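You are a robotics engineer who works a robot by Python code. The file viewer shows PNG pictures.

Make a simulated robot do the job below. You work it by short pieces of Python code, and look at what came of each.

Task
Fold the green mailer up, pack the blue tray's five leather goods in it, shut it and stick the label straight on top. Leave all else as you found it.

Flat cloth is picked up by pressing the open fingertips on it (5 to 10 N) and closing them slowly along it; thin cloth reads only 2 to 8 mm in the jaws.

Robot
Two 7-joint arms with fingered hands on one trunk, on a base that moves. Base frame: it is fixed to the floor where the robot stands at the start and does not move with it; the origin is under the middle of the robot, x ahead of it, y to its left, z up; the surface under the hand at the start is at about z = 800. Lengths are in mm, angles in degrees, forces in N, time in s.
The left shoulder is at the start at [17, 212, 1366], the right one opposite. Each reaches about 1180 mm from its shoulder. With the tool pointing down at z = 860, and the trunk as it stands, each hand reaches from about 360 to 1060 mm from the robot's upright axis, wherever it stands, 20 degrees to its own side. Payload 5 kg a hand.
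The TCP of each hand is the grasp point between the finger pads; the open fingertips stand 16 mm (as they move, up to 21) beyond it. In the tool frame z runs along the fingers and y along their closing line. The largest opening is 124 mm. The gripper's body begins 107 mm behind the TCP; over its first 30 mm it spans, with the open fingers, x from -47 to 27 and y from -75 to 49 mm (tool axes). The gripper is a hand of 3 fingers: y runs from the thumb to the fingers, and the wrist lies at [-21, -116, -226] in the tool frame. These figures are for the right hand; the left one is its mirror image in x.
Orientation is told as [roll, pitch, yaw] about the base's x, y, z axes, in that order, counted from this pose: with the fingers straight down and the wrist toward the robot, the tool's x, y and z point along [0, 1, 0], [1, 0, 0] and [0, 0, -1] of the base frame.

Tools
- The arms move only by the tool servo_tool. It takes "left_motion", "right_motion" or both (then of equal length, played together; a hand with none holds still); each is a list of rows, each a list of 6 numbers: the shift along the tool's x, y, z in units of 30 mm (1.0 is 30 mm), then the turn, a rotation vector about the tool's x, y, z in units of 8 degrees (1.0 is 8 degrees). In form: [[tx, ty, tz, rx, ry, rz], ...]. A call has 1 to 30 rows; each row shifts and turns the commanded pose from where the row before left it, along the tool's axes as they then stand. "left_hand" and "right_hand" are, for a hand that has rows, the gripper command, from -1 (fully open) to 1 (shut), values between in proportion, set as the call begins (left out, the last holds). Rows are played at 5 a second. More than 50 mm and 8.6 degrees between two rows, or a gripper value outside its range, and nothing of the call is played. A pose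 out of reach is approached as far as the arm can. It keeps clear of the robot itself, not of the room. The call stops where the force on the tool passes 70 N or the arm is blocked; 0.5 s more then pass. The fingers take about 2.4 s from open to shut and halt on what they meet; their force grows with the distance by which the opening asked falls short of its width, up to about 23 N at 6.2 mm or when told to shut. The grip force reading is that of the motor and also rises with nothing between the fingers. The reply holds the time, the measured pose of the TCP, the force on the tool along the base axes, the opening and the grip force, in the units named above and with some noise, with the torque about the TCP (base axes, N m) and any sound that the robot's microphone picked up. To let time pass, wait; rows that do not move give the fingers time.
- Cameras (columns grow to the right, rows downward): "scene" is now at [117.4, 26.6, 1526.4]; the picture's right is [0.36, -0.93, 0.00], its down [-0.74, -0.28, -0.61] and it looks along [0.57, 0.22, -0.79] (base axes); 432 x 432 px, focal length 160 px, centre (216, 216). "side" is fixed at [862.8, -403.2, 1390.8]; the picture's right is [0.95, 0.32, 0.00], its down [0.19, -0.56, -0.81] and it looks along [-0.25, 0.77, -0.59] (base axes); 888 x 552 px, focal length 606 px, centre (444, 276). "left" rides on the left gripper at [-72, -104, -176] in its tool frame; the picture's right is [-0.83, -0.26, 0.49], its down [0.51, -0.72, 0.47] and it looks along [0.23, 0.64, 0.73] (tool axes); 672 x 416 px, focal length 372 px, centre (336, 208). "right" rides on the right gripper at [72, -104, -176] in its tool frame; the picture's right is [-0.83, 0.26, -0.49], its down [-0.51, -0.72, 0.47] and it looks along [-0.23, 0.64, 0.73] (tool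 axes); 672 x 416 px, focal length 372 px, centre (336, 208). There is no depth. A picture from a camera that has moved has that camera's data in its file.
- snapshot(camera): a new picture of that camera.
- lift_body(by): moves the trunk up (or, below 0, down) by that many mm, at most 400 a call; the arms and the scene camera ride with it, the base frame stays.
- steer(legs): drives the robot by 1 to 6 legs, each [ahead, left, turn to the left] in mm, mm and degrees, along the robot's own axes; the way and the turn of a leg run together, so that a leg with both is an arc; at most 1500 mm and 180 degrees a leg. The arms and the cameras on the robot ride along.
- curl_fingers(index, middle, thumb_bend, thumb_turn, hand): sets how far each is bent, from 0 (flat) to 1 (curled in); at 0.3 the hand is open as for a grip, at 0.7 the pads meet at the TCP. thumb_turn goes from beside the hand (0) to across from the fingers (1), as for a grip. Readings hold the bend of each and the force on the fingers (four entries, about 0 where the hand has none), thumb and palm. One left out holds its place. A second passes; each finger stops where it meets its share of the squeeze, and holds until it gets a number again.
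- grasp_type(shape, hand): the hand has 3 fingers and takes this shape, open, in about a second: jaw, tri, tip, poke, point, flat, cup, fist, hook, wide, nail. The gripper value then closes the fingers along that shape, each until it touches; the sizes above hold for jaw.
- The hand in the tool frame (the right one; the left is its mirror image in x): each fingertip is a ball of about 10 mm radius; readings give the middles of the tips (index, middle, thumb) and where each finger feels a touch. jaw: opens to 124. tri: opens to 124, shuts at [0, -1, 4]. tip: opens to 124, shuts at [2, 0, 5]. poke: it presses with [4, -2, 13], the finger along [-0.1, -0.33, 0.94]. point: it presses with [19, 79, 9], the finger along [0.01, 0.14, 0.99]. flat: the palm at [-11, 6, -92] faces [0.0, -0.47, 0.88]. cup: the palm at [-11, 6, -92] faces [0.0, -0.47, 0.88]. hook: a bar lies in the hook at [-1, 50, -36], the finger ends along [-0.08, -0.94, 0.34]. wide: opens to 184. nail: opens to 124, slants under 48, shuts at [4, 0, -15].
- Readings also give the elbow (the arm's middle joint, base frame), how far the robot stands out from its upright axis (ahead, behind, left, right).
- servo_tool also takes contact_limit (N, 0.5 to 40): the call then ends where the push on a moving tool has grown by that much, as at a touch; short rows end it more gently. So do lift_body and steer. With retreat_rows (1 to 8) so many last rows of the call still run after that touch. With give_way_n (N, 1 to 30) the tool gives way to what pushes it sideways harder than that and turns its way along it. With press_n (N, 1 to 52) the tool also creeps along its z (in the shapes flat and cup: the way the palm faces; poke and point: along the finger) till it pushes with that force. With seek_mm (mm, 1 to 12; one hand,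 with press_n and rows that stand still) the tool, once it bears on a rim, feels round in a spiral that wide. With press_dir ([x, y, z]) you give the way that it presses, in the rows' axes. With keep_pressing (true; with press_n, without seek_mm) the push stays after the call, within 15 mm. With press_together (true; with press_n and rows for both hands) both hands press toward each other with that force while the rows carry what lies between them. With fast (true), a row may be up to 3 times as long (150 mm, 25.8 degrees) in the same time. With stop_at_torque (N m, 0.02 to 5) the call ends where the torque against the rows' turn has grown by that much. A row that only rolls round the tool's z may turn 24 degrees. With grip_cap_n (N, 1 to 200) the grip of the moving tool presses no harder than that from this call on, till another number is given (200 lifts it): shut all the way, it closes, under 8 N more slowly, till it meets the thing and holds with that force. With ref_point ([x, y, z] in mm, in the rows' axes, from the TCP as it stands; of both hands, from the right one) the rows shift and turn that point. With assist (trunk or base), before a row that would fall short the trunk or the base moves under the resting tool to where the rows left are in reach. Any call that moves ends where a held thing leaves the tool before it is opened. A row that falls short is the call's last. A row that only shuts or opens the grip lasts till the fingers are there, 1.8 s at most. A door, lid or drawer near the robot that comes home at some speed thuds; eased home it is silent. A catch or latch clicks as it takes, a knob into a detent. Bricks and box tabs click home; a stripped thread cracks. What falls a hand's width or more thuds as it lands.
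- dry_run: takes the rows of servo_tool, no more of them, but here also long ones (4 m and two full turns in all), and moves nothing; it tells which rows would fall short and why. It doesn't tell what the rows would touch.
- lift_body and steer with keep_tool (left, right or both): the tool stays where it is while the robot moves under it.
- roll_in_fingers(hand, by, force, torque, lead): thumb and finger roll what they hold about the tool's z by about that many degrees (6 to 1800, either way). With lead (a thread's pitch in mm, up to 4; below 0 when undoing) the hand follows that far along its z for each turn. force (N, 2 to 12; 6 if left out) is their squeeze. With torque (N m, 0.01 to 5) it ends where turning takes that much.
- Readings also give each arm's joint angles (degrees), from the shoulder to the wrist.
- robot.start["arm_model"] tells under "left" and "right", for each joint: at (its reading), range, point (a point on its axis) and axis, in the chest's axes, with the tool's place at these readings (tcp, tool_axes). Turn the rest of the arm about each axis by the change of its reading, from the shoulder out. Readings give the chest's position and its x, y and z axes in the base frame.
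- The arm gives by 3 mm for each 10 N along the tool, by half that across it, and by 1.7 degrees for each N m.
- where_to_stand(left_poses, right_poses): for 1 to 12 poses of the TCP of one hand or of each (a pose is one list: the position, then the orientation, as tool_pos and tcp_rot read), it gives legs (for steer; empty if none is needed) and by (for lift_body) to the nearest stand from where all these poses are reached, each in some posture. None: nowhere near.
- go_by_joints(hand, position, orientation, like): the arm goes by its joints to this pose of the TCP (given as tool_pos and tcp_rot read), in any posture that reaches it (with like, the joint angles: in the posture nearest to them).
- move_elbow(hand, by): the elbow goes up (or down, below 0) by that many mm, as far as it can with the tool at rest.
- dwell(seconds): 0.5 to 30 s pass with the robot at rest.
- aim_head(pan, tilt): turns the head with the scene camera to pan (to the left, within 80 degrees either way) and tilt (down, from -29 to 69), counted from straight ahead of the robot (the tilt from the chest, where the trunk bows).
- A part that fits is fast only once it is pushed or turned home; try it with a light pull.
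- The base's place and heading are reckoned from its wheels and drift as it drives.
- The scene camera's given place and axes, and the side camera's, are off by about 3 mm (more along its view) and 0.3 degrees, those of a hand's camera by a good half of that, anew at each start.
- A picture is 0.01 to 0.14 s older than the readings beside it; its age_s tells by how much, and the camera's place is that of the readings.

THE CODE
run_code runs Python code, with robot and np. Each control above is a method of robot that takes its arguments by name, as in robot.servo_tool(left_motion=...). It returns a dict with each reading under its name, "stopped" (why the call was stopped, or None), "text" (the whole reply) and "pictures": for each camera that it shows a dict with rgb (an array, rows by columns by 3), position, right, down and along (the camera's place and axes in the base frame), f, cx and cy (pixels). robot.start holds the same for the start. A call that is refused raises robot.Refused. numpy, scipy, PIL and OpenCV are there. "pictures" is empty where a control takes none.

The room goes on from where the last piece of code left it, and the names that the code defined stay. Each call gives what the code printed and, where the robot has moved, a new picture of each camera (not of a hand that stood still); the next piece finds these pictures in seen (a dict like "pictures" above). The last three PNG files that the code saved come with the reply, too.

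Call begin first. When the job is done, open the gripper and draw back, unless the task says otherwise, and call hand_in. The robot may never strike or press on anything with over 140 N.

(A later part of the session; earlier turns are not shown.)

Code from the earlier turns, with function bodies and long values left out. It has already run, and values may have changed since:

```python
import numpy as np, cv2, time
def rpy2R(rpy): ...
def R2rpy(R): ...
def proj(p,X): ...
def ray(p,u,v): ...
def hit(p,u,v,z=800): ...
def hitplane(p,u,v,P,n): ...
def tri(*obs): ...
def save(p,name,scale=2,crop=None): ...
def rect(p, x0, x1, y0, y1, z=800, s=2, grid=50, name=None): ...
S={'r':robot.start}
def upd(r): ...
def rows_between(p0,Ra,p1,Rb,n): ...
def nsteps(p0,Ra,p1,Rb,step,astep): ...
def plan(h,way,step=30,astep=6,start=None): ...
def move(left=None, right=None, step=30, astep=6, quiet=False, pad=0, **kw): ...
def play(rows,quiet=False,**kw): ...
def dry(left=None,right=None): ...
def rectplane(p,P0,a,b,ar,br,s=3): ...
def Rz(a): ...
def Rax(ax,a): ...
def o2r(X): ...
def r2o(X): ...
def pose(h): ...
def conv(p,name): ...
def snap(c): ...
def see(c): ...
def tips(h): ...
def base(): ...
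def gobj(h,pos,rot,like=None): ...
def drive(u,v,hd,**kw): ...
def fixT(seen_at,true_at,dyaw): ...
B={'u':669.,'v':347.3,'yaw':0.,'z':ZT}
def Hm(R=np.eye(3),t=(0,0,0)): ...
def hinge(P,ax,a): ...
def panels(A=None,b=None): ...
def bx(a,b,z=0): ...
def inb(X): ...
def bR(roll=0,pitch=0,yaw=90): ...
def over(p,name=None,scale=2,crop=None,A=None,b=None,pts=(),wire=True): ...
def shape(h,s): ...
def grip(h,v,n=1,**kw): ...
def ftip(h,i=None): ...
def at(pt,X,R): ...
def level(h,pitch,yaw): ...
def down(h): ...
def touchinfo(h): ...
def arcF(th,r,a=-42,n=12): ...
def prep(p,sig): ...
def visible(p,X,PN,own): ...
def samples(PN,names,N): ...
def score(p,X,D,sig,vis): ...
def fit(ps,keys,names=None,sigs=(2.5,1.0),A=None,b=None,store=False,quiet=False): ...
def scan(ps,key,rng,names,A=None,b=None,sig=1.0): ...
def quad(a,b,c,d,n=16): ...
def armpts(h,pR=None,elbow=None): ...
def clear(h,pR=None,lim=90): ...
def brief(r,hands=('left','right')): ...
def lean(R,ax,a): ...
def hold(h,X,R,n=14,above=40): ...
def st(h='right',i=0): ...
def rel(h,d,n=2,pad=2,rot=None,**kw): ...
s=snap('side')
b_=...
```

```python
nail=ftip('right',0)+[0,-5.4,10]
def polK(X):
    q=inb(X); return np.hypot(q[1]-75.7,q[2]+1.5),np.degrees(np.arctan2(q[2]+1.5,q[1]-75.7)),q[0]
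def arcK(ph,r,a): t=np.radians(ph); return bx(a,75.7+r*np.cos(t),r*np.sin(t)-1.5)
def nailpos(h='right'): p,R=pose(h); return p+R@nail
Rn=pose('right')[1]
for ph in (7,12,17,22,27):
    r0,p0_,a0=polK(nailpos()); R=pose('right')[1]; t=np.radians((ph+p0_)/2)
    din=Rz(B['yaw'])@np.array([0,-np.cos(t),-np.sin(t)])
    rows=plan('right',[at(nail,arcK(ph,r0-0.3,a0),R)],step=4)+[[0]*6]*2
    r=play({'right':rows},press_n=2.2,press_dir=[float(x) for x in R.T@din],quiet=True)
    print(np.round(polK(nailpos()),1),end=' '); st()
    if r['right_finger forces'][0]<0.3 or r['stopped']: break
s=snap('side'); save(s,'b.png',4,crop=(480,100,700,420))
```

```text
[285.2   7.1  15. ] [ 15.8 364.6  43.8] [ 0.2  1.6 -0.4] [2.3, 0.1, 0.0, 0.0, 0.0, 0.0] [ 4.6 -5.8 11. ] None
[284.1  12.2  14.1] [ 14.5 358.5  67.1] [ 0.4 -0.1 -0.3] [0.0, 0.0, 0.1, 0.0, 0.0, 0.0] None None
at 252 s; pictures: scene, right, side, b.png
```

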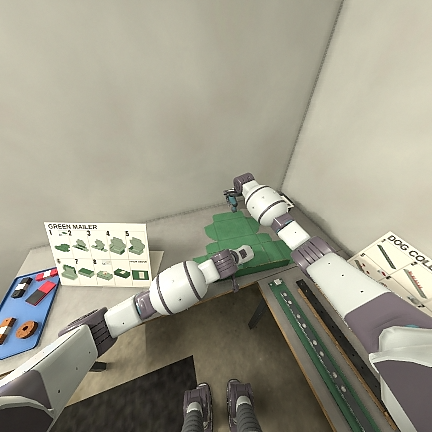

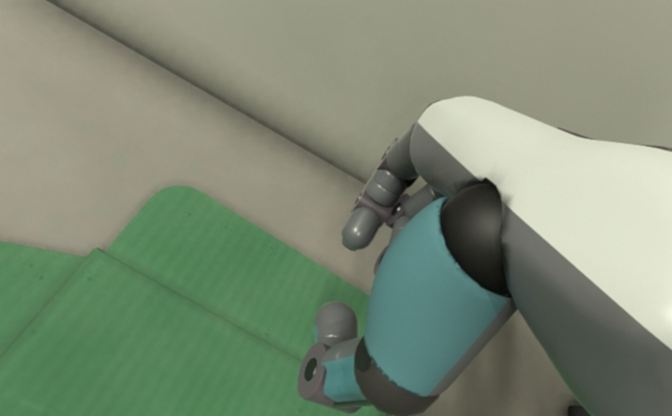

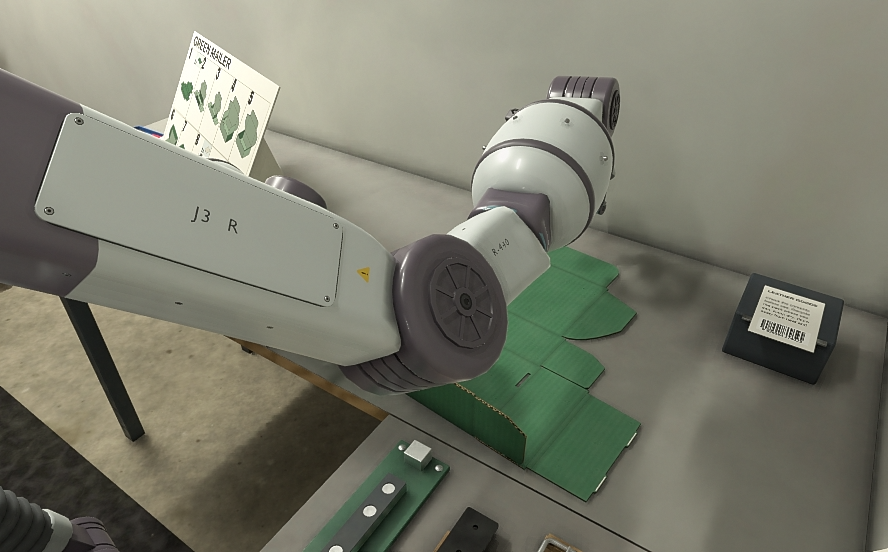

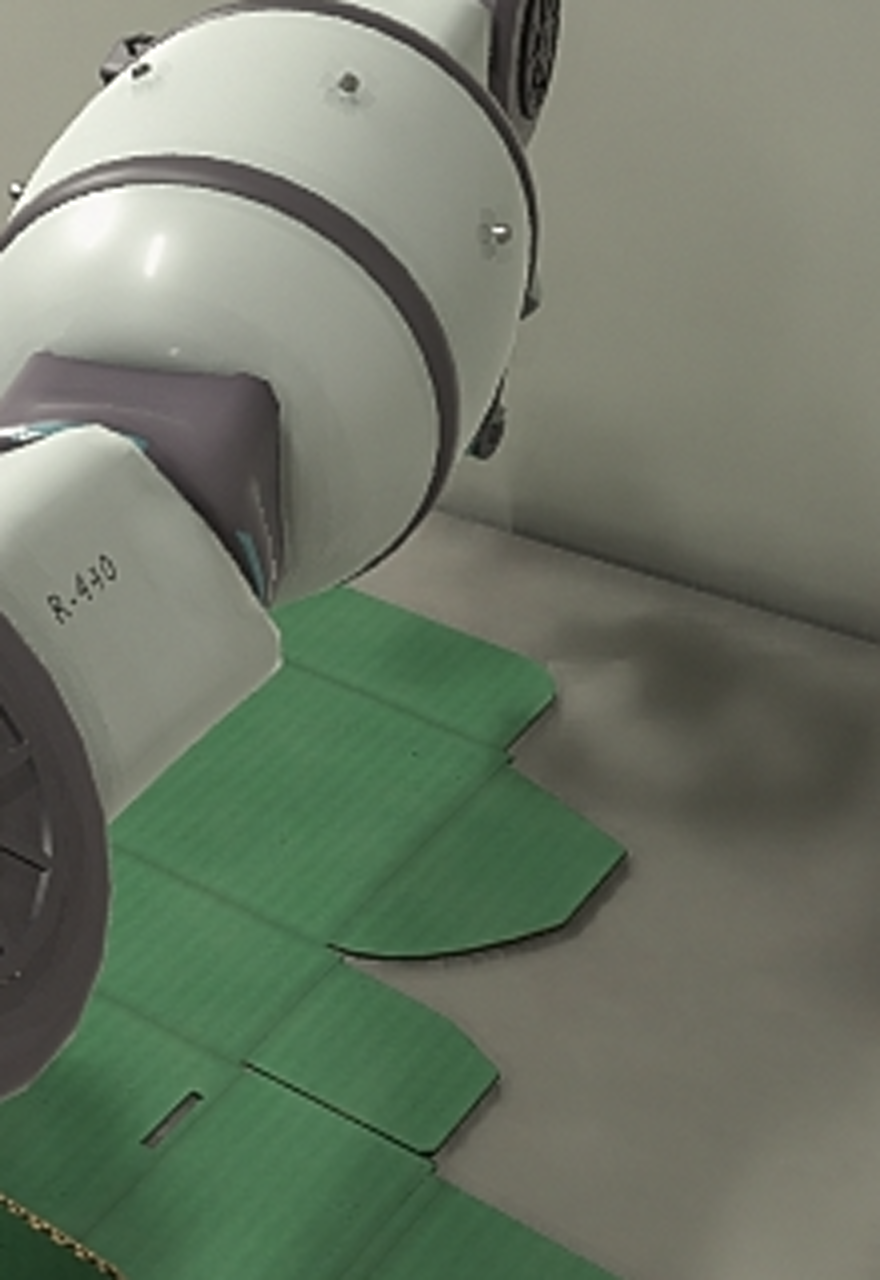

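```python
nm=['K','lid','T','DL','DR','KR','KL']
scan(s,'K',(-2,6,0.25),nm,sig=0.8)
Rn=bR(0,25,90); pi_=ftip('right',0)
r=move(right=at(pi_,bx(15,382,40),Rn),step=10)
p=snap('right'); scan(p,'K',(-2,6,0.25),nm,sig=0.8)
r=move(right=at(pi_,bx(15,382,0),Rn),step=2,contact_limit=2)
r=play({'right':[[0]*6]*5},press_n=2,press_dir=down('right')); st()
over(snap('right'),'a.png',3,crop=(0,100,450,416));
```

```text
scan K [(0.0, np.float64(185.3))]
t=253.1 stopped=None
  right: pos=[651.1, 681.7, 842.6] rot=[-0.2, 25.2, 84.4] F=[-1.1, 0.1, -0.2] gap=36.9 ff=[0.0, 0.0, 0.1, 0.1, 0.0, 0.0] J=[72, 7, -39, 31, 36, -74, 4] elb=[634, 232, 1159]
   near right ['knuck-wall:-4']
scan K [(0.25, np.float64(67.4))]
t=257.5 stopped=stopped in row 19 (right hand): the force on the tool changed by as much as was asked; the commanded pose now lies on the row's line, as far along as the tool got
  right: pos=[649.2, 684.1, 810.8] rot=[0.0, 24.7, 84.6] F=[-0.3, 0.5, 0.5] gap=36.9 ff=[0.9, 0.0, 0.0, 0.0, 0.0, 0.1] J=[73, 5, -38, 23, 36, -68, 1] elb=[616, 244, 1168]
   near right ['knuck-wall:-6']
t=259.0 stopped=None
  right: pos=[649.3, 683.7, 810.4] rot=[0.0, 24.6, 84.6] F=[0.2, 0.4, 2.0] gap=36.9 ff=[2.6, 0.0, 0.0, 0.0, 0.0, 0.1] J=[72, 5, -38, 24, 36, -68, 1] elb=[614, 246, 1165]
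   near right ['knuck-wall:-5']
[ 14.6 383.8  10. ] [0.2 0.4 2. ] [2.6, 0.0, 0.0, 0.0, 0.0, 0.1] [-0.6 23.4  3.7] None
at 259 s; pictures: scene, right, side, a.png
```

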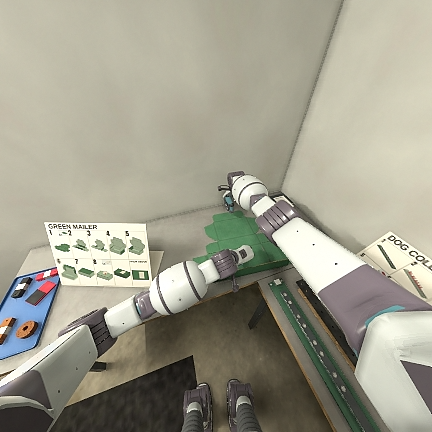

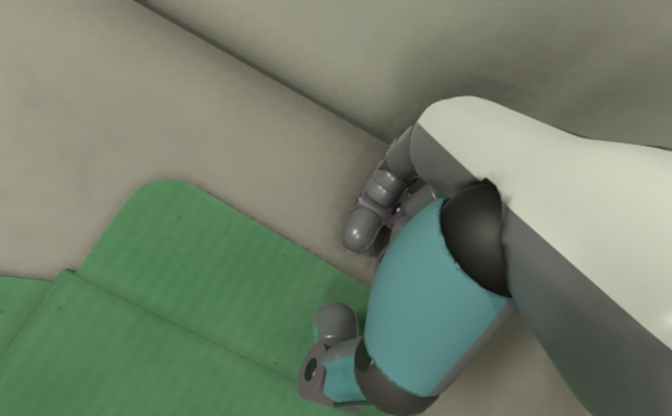

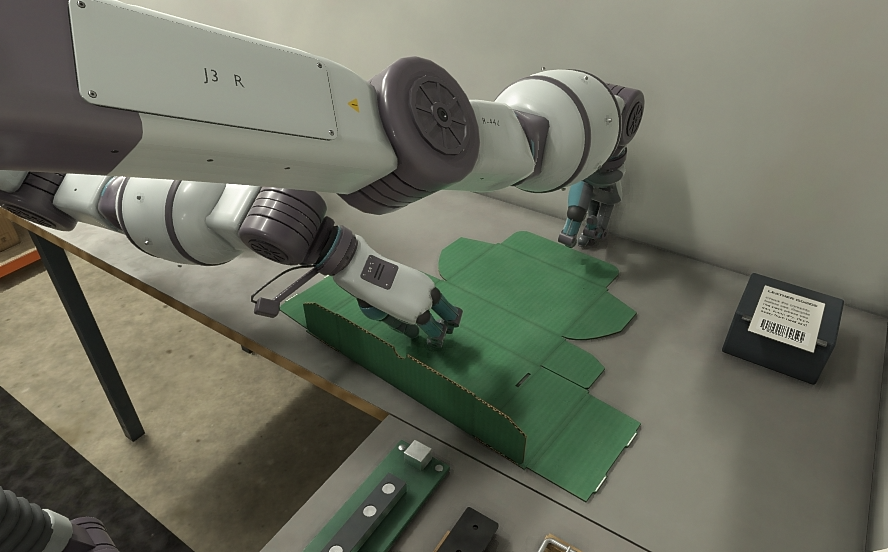

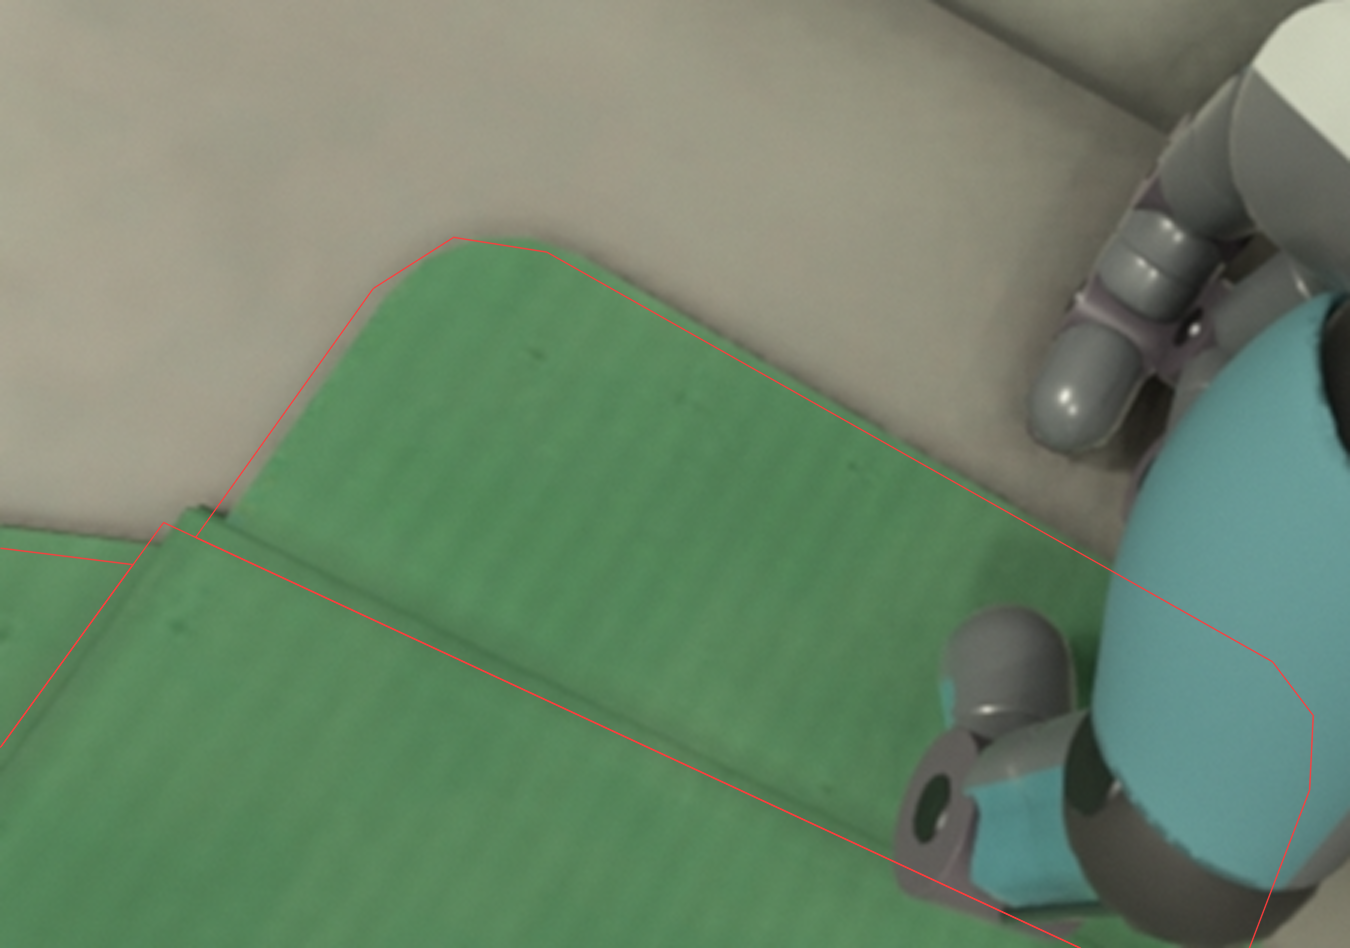

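```python
from scipy.optimize import fsolve
def chain(phi,N,L=(71,148,66),k=(0.33,0.31,0.29),m=(0.11,0.19,0.06),ty=24,h=0.12):
    L=np.array(L)/1000
    def Mo(t,kk):
        d=np.degrees(t); return kk*np.radians(d if abs(d)<ty else np.sign(d)*(ty+h*(abs(d)-ty)))
    def eq(x):
        th=np.cumsum(x[:3]); P=np.vstack([[0,0],np.cumsum(np.stack([L*np.cos(th),L*np.sin(th)],1),0)]); c=P[3]/np.linalg.norm(P[3])
        F=-N*c+x[3]*np.array([-c[1],c[0]]); e=[]
        for i in range(3):
            d=P[3]-P[i]; M=d[0]*F[1]-d[1]*F[0]-sum(m[j]*((P[j,0]+P[j+1,0])/2-P[i,0]) for j in range(i,3)); e.append(M-Mo(x[i],k[i]))
        eq.R=np.linalg.norm(P[3])*1000
        return e+[np.arctan2(c[1],c[0])-np.radians(phi)]
    x=fsolve(eq,np.radians([phi*.6,phi*.4,phi*.1,10])); eq(x); return np.degrees(x[:3]).round(),round(x[3],2),round(eq.R,1)
for phi in (5,10,15,20,30,40,50,70):
    print(phi,[chain(phi,N) for N in (0,2,4)])
```

```text
5 [(array([2., 3., 2.]), np.float64(0.2), np.float64(284.8)), (array([1., 4., 4.]), np.float64(0.18), np.float64(284.6)), (array([-2.,  7.,  9.]), np.float64(0.12), np.float64(283.7))]
10 [(array([5., 6., 3.]), np.float64(0.26), np.float64(284.6)), (array([3., 8., 5.]), np.float64(0.23), np.float64(284.1)), (array([-1., 11., 13.]), np.float64(0.14), np.float64(282.0))]
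15 [(array([8., 8., 4.]), np.float64(0.32), np.float64(284.2)), (array([ 5., 11.,  7.]), np.float64(0.27), np.float64(283.4)), (array([-0., 16., 16.]), np.float64(0.15), np.float64(279.7))]
20 [(array([11., 11.,  5.]), np.float64(0.38), np.float64(283.7)), (array([ 8., 14.,  8.]), np.float64(0.32), np.float64(282.4)), (array([ 0., 20., 20.]), np.float64(0.17), np.float64(276.9))]
code45:14: RuntimeWarning: The iteration is not making good progress, as measured by the 
 improvement from the last five Jacobian evaluations.
  x=fsolve(eq,np.radians([phi*.6,phi*.4,phi*.1,10])); eq(x); return np.degrees(x[:3]).round(),round(x[3],2),round(eq.R,1)
30 [(array([17., 16.,  6.]), np.float64(0.49), np.float64(282.3)), (array([12., 20., 11.]), np.float64(0.41), np.float64(279.8)), (array([-13.,  49.,  24.]), np.float64(-0.14), np.float64(255.9))]
code45:14: RuntimeWarning: The iteration is not making good progress, as measured by the 
 improvement from the last ten iterations.
  x=fsolve(eq,np.radians([phi*.6,phi*.4,phi*.1,10])); eq(x); return np.degrees(x[:3]).round(),round(x[3],2),round(eq.R,1)
40 [(array([23., 20.,  7.]), np.float64(0.6), np.float64(280.4)), (array([13., 31., 13.]), np.float64(0.42), np.float64(273.8)), (array([-21.,  71.,  24.]), np.float64(-0.36), np.float64(235.2))]
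50 [(array([32., 22.,  8.]), np.float64(0.63), np.float64(279.7)), (array([ 8., 50., 14.]), np.float64(0.31), np.float64(260.4)), (array([-19., 110., -67.]), np.float64(-0.46), np.float64(196.3))]
70 [(array([50., 24.,  8.]), np.float64(0.63), np.float64(279.1)), (array([49., 24., 14.]), np.float64(0.55), np.float64(277.2)), (array([47., 24., 20.]), np.float64(0.45), np.float64(275.0))]
at 259 s; pictures: none, as the robot has not moved
```

```python
Rn=bR(0,15,90)
r=move(right=at(pi_,bx(15,378,16),Rn),step=5,astep=3)
r=move(right=at(pi_,bx(15,378,0),Rn),step=2,contact_limit=1.5,quiet=True)
r=play({'right':[[0]*6]*4},press_n=2,press_dir=down('right'),quiet=True); st()
for i in range(10):
    r=rel('right',(0,-1.5,0),n=1,pad=2,press_n=2,press_dir=down('right')); st()
    if (S['TR']@r['right_mean force'])[1]>4.5: break
save(snap('right'),'a.png',5,crop=(280,170,440,330));
```

```text
t=260.3 stopped=None
  right: pos=[648.6, 679.2, 812.7] rot=[0.1, 15.4, 84.5] F=[-0.9, -0.4, 0.3] gap=37.6 ff=[0.0, 0.0, 0.1, 0.1, 0.1, 0.0] J=[63, 12, -38, 46, 33, -68, 9] elb=[669, 185, 1095]
   near right ['knuck-wall:14']
[ 14.5 378.1   7.7] [-0.1  0.1  1.9] [0.5, 0.0, 0.1, 0.0, 0.0, 0.0] [4.5 5.5 9.8] None
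[ 15.  376.4   7.7] [-0.3  1.   2.4] [2.8, 0.1, 0.1, 0.0, 0.1, 0.0] [4.  5.6 9.3] None
[ 15.7 375.8   7.7] [-1.   0.7  3.2] [3.1, 0.0, 0.0, 0.0, 0.0, 0.1] [ 2.5  5.7 10.4] None
[ 14.6 374.2   7.7] [-0.1  0.7  1.8] [1.7, 0.0, 0.0, 0.1, 0.1, 0.0] [3.4 6.3 9.3] None
[ 16.  372.4   7.7] [-0.6  0.9  1.5] [1.6, 0.0, 0.0, 0.0, 0.1, 0.0] [4.1 6.4 9.5] None
[ 14.7 369.4   8.3] [0.2 0.4 2.4] [2.3, 0.0, 0.0, 0.1, 0.0, 0.1] [4.  6.7 8.8] None
[ 15.5 369.4   7. ] [-1.   0.6  2.6] [2.4, 0.0, 0.0, 0.0, 0.0, 0.0] [4.5 6.4 8.9] None
[ 15.7 370.1   6.2] [-0.   1.3  2.4] [3.8, 0.1, 0.1, 0.0, 0.0, 0.1] [-0.6 -0.3  8.5] None
[ 14.  369.4   6.2] [0.4 5.4 1.4] [6.3, 0.1, 0.1, 0.0, 0.0, 0.1] [-5.8 -5.8  8.2] None
at 271 s; pictures: scene, right, side, a.png
```

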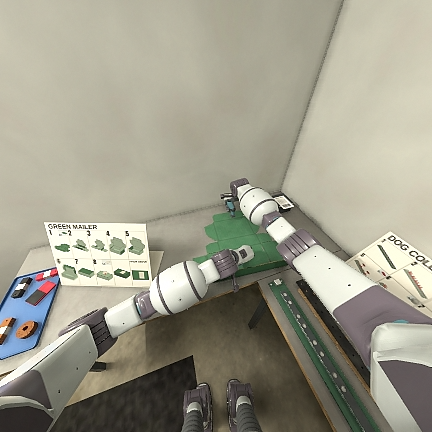

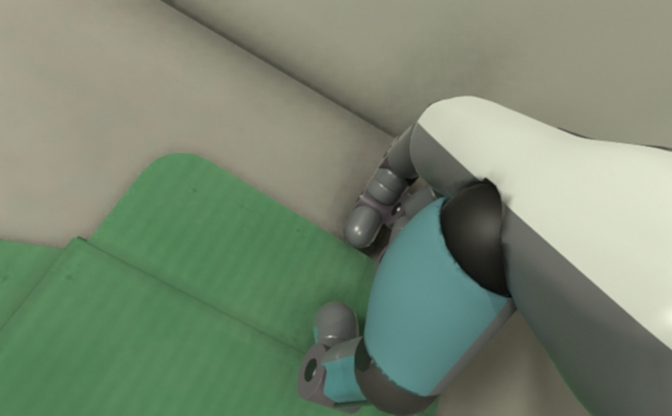

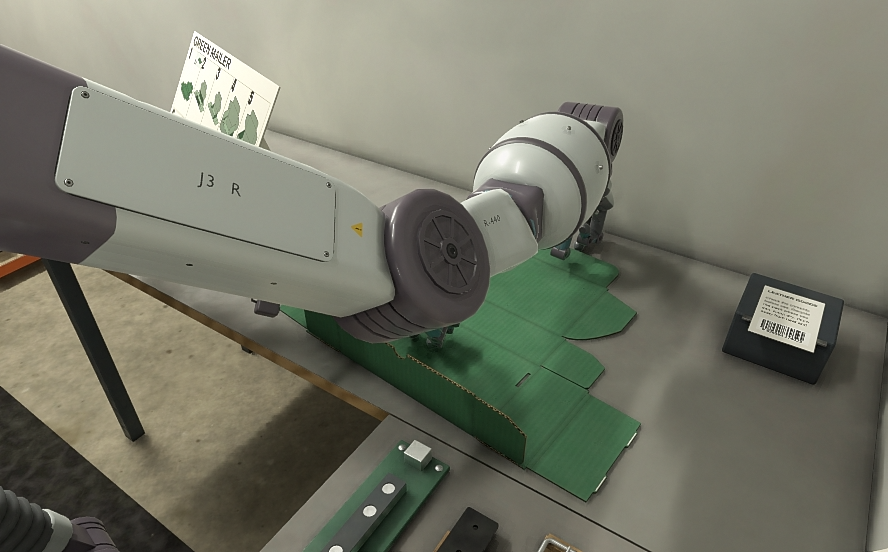

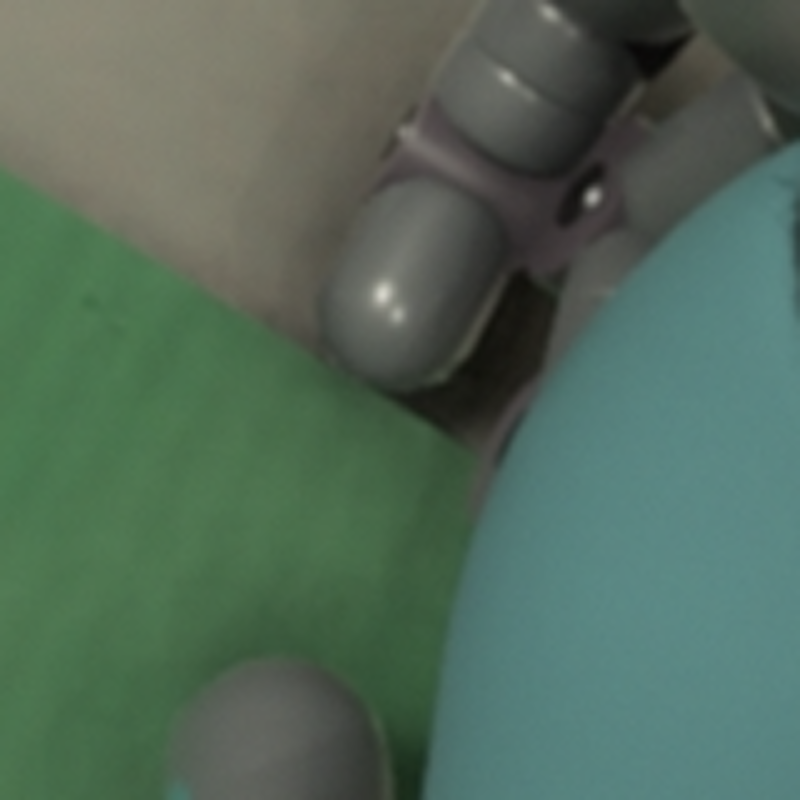

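```python
nail=ftip('right',0)+[0,-5.8,8.4]
r0,ph0,a0=polK(nailpos()); print(r0,ph0,a0)
dR=lambda ph: np.interp(ph,[0,5,10,15,20,30,40,50,70,120],[0,-0.7,-2.2,-4,-5.5,-7,-8.5,-9.5,-10,-10])
pit=lambda ph: np.interp(ph,[0,5,30,120],[15,15,28,28])
cmd=pose('right')
def goarc(phs,step=4):
    global cmd
    way=[at(nail,arcK(ph,r0+dR(ph),a0),bR(0,pit(ph),90)) for ph in phs]
    r=play({'right':plan('right',way,step=step,start=cmd)},quiet=True); cmd=way[-1]
    print(np.round(polK(nailpos()),1),end=' '); st(); return r
for phs in [(2.5,5),(7.5,10),(12.5,15),(17.5,20),(25,)]:
    r=goarc(phs)
    if r['right_finger forces'][0]<0.15: break
s=snap('side'); save(s,'b.png',4,crop=(430,100,700,420))
```

```text
285.9210260399475 0.21554883040782213 13.978291812790308
[284.6   5.1  15.2] [ 16.2 366.1  30.4] [2.7 8.6 1.5] [8.8, 0.0, 0.1, 0.0, 0.1, 0.1] [-7.3 -5.6  8.1] None
[284.3  10.3  15.4] [ 16.3 362.7  56.5] [3.3 9.2 2.3] [10.5, 0.0, 0.0, 0.1, 0.0, 0.0] [-5.1 -6.6  9. ] None
[283.3  15.1  14.2] [ 15.1 355.5  79.8] [2.2 8.9 2.2] [9.5, 0.0, 0.0, 0.1, 0.0, 0.0] [ 4.5 -4.1 10.9] None
[282.   20.1  15.6] [ 16.6 347.1 102.7] [2.2 7.7 2.8] [8.1, 0.0, 0.2, 0.1, 0.0, 0.0] [ 5.  -4.3 11.1] None
[279.8  25.1  14.7] [ 15.6 335.9 124.2] [1.8 6.  1.5] [6.3, 0.0, 0.0, 0.0, 0.1, 0.0] [ 5.4 -4.4 10.6] None
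at 280 s; pictures: scene, right, side, b.png
```

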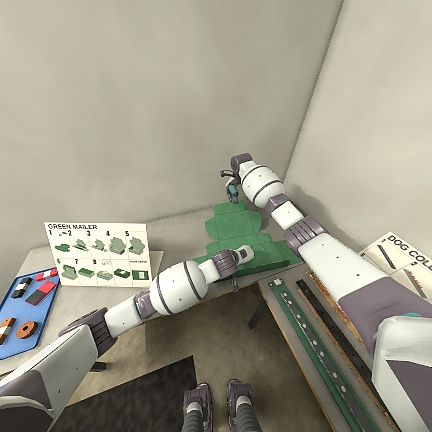

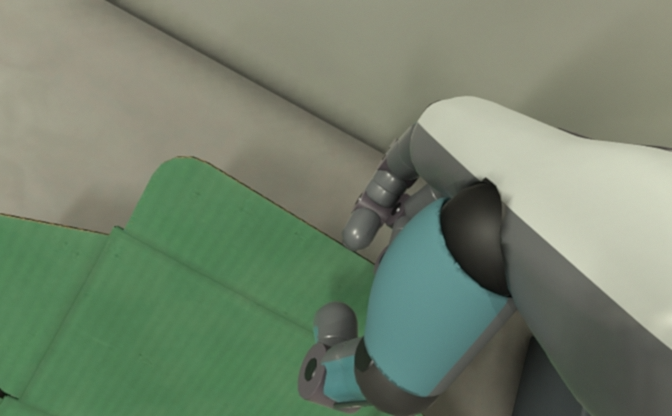

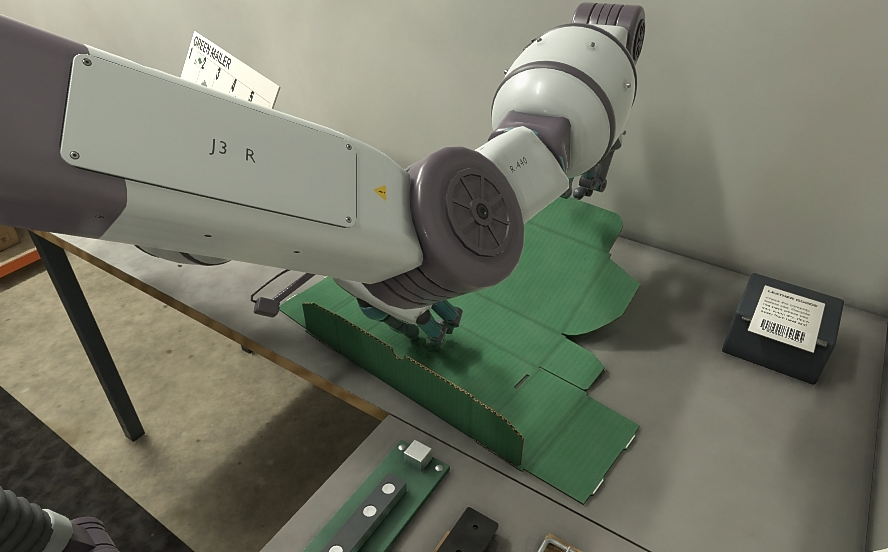

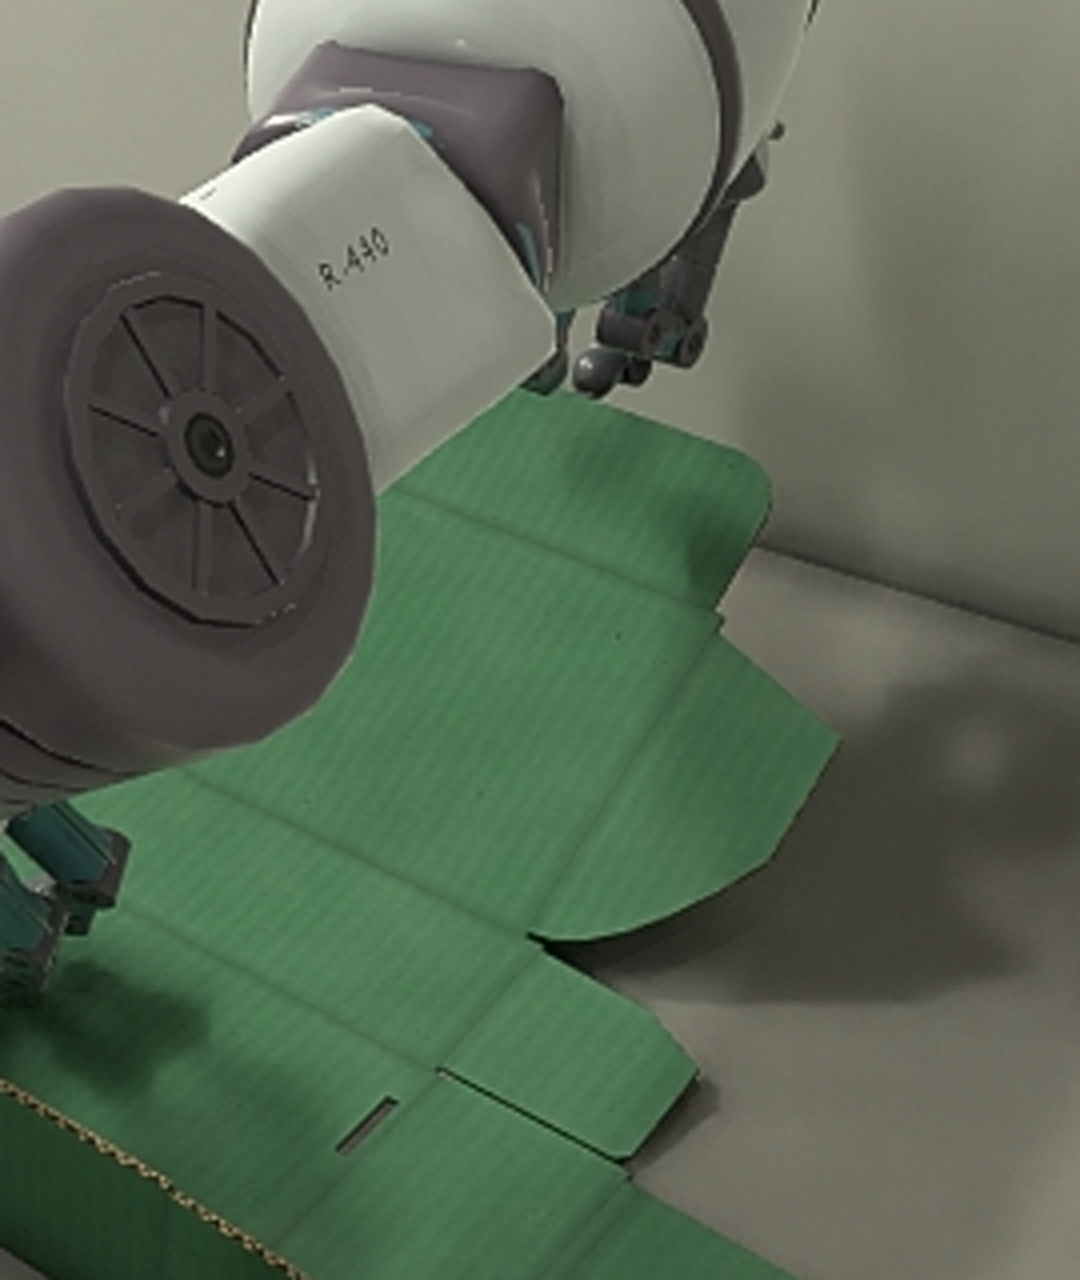

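```python
B['v']-=2; B['u']-=0.2
Rc=polK(cmd[0]+cmd[1]@nail)[0]; print(Rc)
def goarc2(ph,Rc):
    global cmd
    w=at(nail,arcK(ph,Rc,a0),bR(0,pit(ph),90))
    r=play({'right':plan('right',[w],step=4,start=cmd)},quiet=True); cmd=w
    print(round(Rc,1),np.round(polK(nailpos()),1),end=' '); st(); return r
r=goarc2(27,Rc+0.5); Rc+=0.5
for ph in (30,34,38,42,46,50):
    f=r['right_finger forces'][0]
    if f<0.3: break
    Rc+=np.clip((f-3.0)*0.5,-1.5,1.2)-0.5
    r=goarc2(ph,Rc)
s=snap('side'); A_,b_=fit(s,['u','v','yaw'],['base','R','R2','slotR1','slotR-1','F','FR'],sigs=(2,0.8),store=True)
k=scan(s,'K',(0,60,1),['K','KR']); l=scan(s,'lid',(0,60,1),['lid','DR','T'],A={'K':k,'T':8})
over(s,'b.png',3,crop=(400,80,700,520),A={'K':k,'lid':l,'T':8});
```

```text
281.4939436162592
282.0 [280.1  27.2  13.6] [ 14.5 331.9 133.1] [0.6 0.3 0.7] [0.0, 0.0, 0.0, 0.0, 0.0, 0.1] None None
fit ['side'] {'u': 597.5, 'v': 332.8, 'yaw': -6.4} 358
scan K [(0.0, np.float64(84.5)), (4.0, np.float64(82.0)), (57.0, np.float64(54.9))]
scan lid [(0.0, np.float64(159.8)), (26.0, np.float64(127.0)), (35.0, np.float64(42.1))]
at 281 s; pictures: scene, right, left, side, b.png
```

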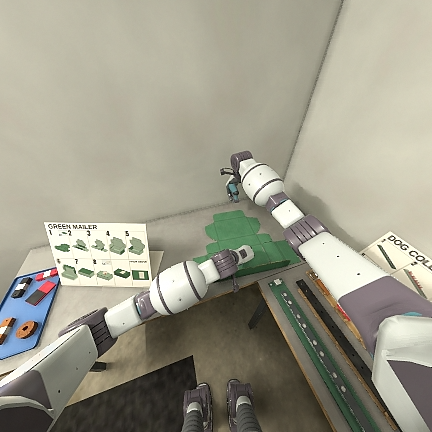

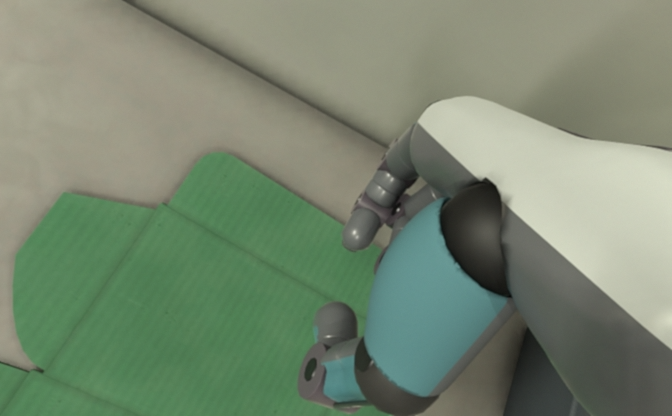

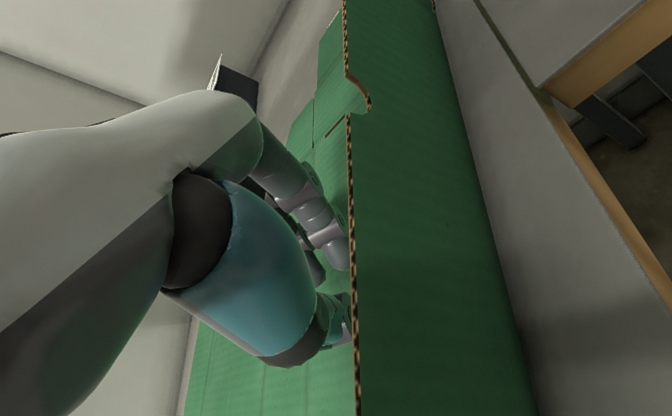

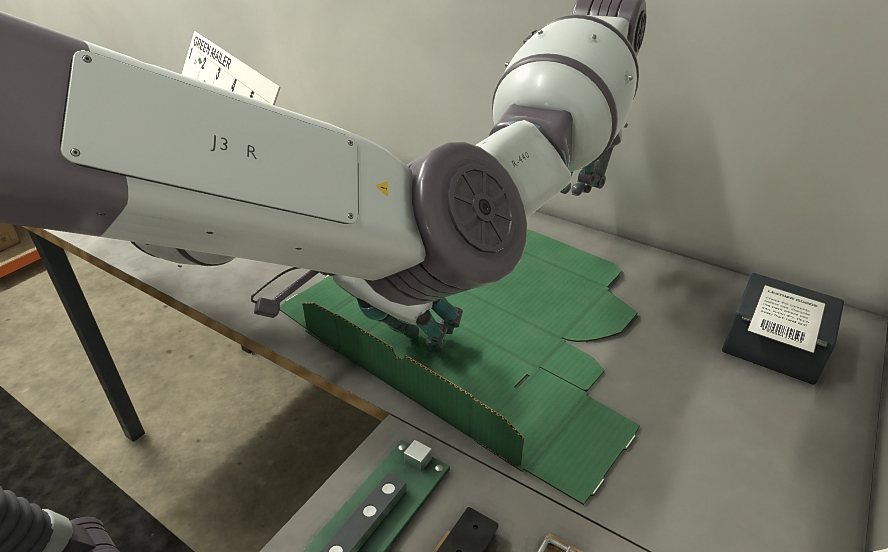

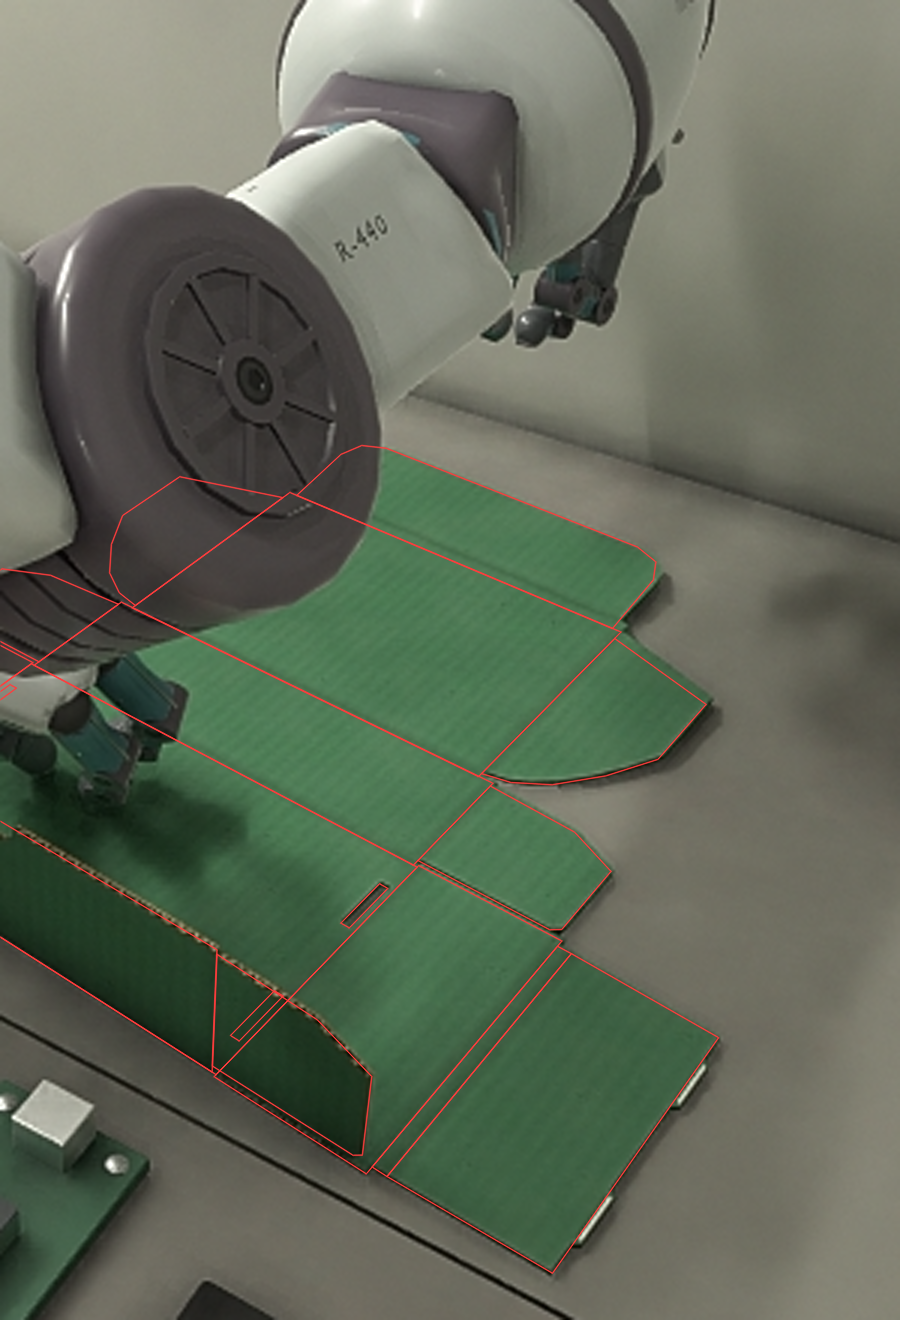

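```python
pr=see('right')
for ps in ([s],[pr],[s,pr]):
    A_,b_=fit(ps,['K','lid','T'],['K','KR','KL','lid','DL','DR','T'],A={'K':0,'lid':2,'T':0},sigs=(1.5,0.8))
    print(inb(panels(A_)['T'][4]).round(1))
over(pr,'a.png',3,crop=(0,100,450,416),A=A_);
```

```text
fit ['side'] {'K': -0.4, 'lid': 2.3, 'T': 1.5} 187
[ 83.  360.5   8.2]
fit ['right'] {'K': -4.0, 'lid': 10.1, 'T': -1.0} 111
[ 83.  359.4  16.4]
fit ['side', 'right'] {'K': -0.6, 'lid': 2.7, 'T': 1.7} 285
[ 83.  360.4   9.2]
at 281 s; pictures: a.png
```

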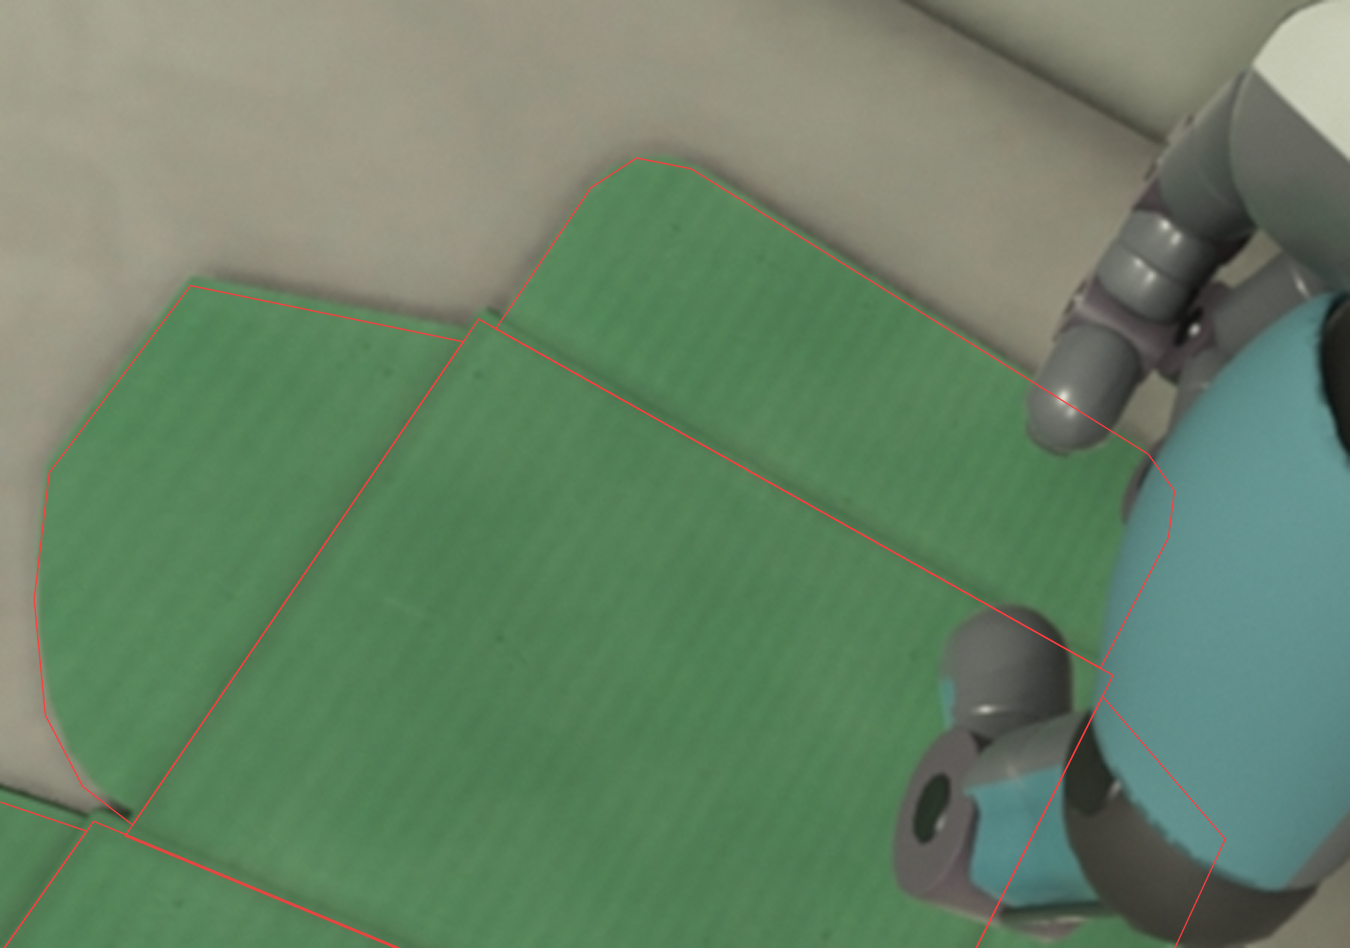

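```python
Rn=bR(0,14,90); pi_=ftip('right',0)
r=move(right=at(pi_,bx(10,378,70),Rn),step=15,quiet=True)
r=move(right=at(pi_,bx(10,381,22),Rn),step=8,quiet=True)
r=move(right=at(pi_,bx(10,381,0),Rn),step=2,contact_limit=1.5,quiet=True)
r=play({'right':[[0]*6]*4},press_n=1.5,press_dir=down('right'),quiet=True); st()
for i in range(12):
    r=rel('right',(0,-1.5,0),n=1,pad=1,press_n=1.5,press_dir=down('right')); st()
    if (S['TR']@r['right_ft_force'])[1]>3 and r['right_finger forces'][0]>3: break
    if inb(tips('right')[0])[1]<355: break
save(snap('right'),'a.png',5,crop=(280,170,440,330));
```

```text
[ 10.5 381.6   7.1] [-0.4 -0.7  1.8] [2.2, 0.1, 0.1, 0.0, 0.1, 0.1] [3.4 4.6 9. ] None
[ 10.  381.4   5.9] [-0.3 -0.3 -0.4] [0.5, 0.0, 0.0, 0.0, 0.0, 0.0] [3.  6.2 8. ] None
[  9.4 379.8   6.8] [0.8 0.  2.5] [1.9, 0.1, 0.0, 0.0, 0.0, 0.1] [3.5 5.9 7.6] None
[ 10.2 377.3   7.3] [-0.3  0.1  1.6] [1.2, 0.0, 0.1, 0.1, 0.0, 0.0] [4.3 5.  8.6] None
[  9.9 375.5   6.6] [0.5 0.9 2.8] [2.2, 0.0, 0.0, 0.0, 0.0, 0.0] [3.8 4.4 8.7] None
[  9.5 374.4   6.7] [0.4 0.2 2.8] [2.5, 0.0, 0.1, 0.0, 0.0, 0.1] [3.2 5.5 7.8] None
[ 10.5 371.3   6.7] [-0.4 -0.5  0.7] [1.3, 0.1, 0.1, 0.1, 0.0, 0.0] [3.9 6.7 9. ] None
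[  9.9 369.9   7.2] [0.4 0.3 0.3] [0.3, 0.0, 0.0, 0.0, 0.0, 0.1] [ 4.   6.6 10. ] None
[ 10.1 369.4   7.5] [-0.3  1.7  4.6] [3.5, 0.0, 0.1, 0.1, 0.0, 0.0] [4.1 5.  9.9] None
[  9.4 369.6   6.6] [0.6 0.4 2.8] [4.0, 0.0, 0.0, 0.0, 0.0, 0.0] [1.7 0.9 5.8] None
[  8.7 368.    6.7] [-0.4  3.1  1.8] [4.8, 0.0, 0.0, 0.0, 0.0, 0.1] [ 0.7 -3.1  2.9] None
at 297 s; pictures: scene, right, side, a.png
```

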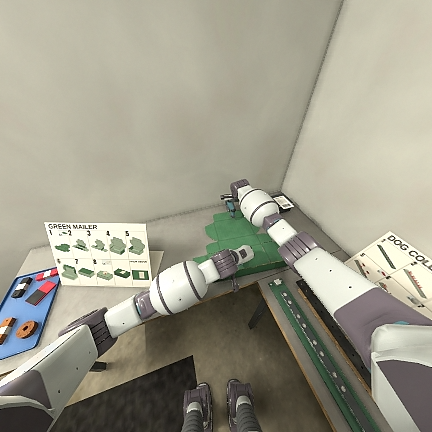

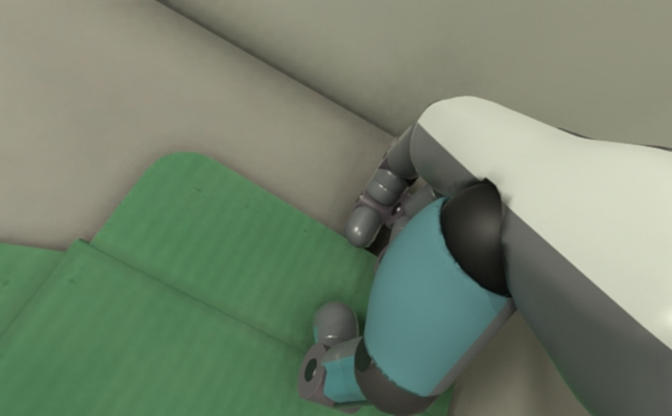

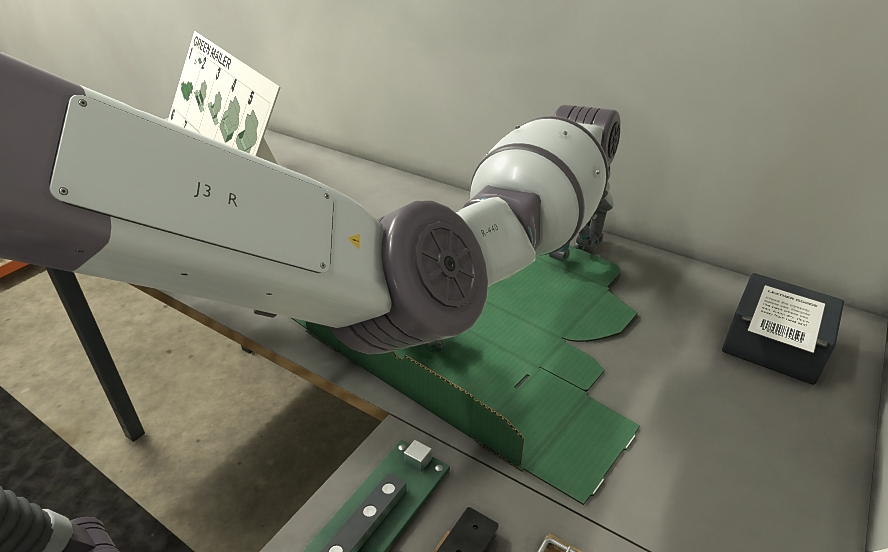

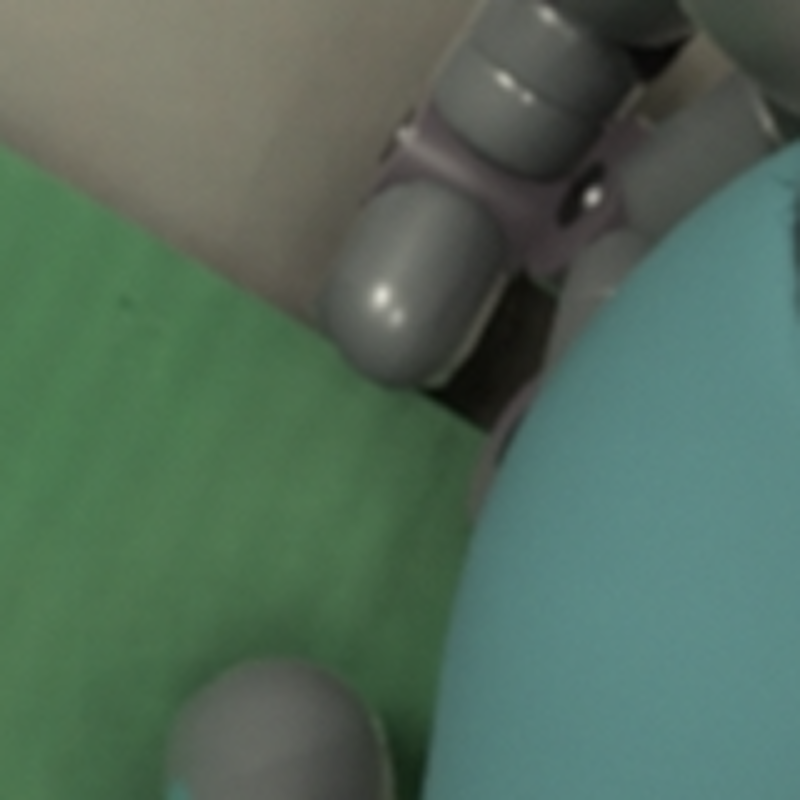

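```python
pi_=ftip('right',0); r0,ph0,a0=polK(tips('right')[0]); print(r0,ph0,a0)
dR=lambda ph: np.interp(ph,[2,5,10,15,20,25,30,35,40,45],[0,-1,-2.5,-4.5,-7,-10,-15,-20,-25,-28])
pit=lambda ph: np.interp(ph,[2,5,25,120],[14,15,30,30])
way=[at(pi_,arcK(ph,r0+dR(ph),a0),bR(0,pit(ph),90)) for ph in (5,10,15,20,25,30,35,40,45)]
r=play({'right':plan('right',way,step=12.6)}); st()
s=snap('side'); 
A_,b_=fit(s,['K','lid','T'],['K','KR','lid','DR','T'],A={'K':28,'lid':22,'T':8},sigs=(4,2,1))
over(s,'b.png',3,crop=(400,80,700,520),A=A_);
```

```text
292.3791248645863 1.5983631717465088 8.704206325703224
t=301.7 stopped=None
  right: pos=[636.0, 560.0, 990.1] rot=[-0.1, 29.9, 83.4] F=[0.4, 1.1, 0.6] gap=37.1 ff=[1.4, 0.2, 0.0, 0.1, 0.0, 0.1] J=[63, 20, -34, 75, 39, -105, 18] elb=[729, 155, 1106]
[  9.5 262.4 186. ] [0.4 1.1 0.6] [1.4, 0.2, 0.0, 0.1, 0.0, 0.1] [-0.7 -8.   0.7] None
fit ['side'] {'K': 19.0, 'lid': 31.6, 'T': 10.9} 163
at 302 s; pictures: scene, right, side, b.png
```

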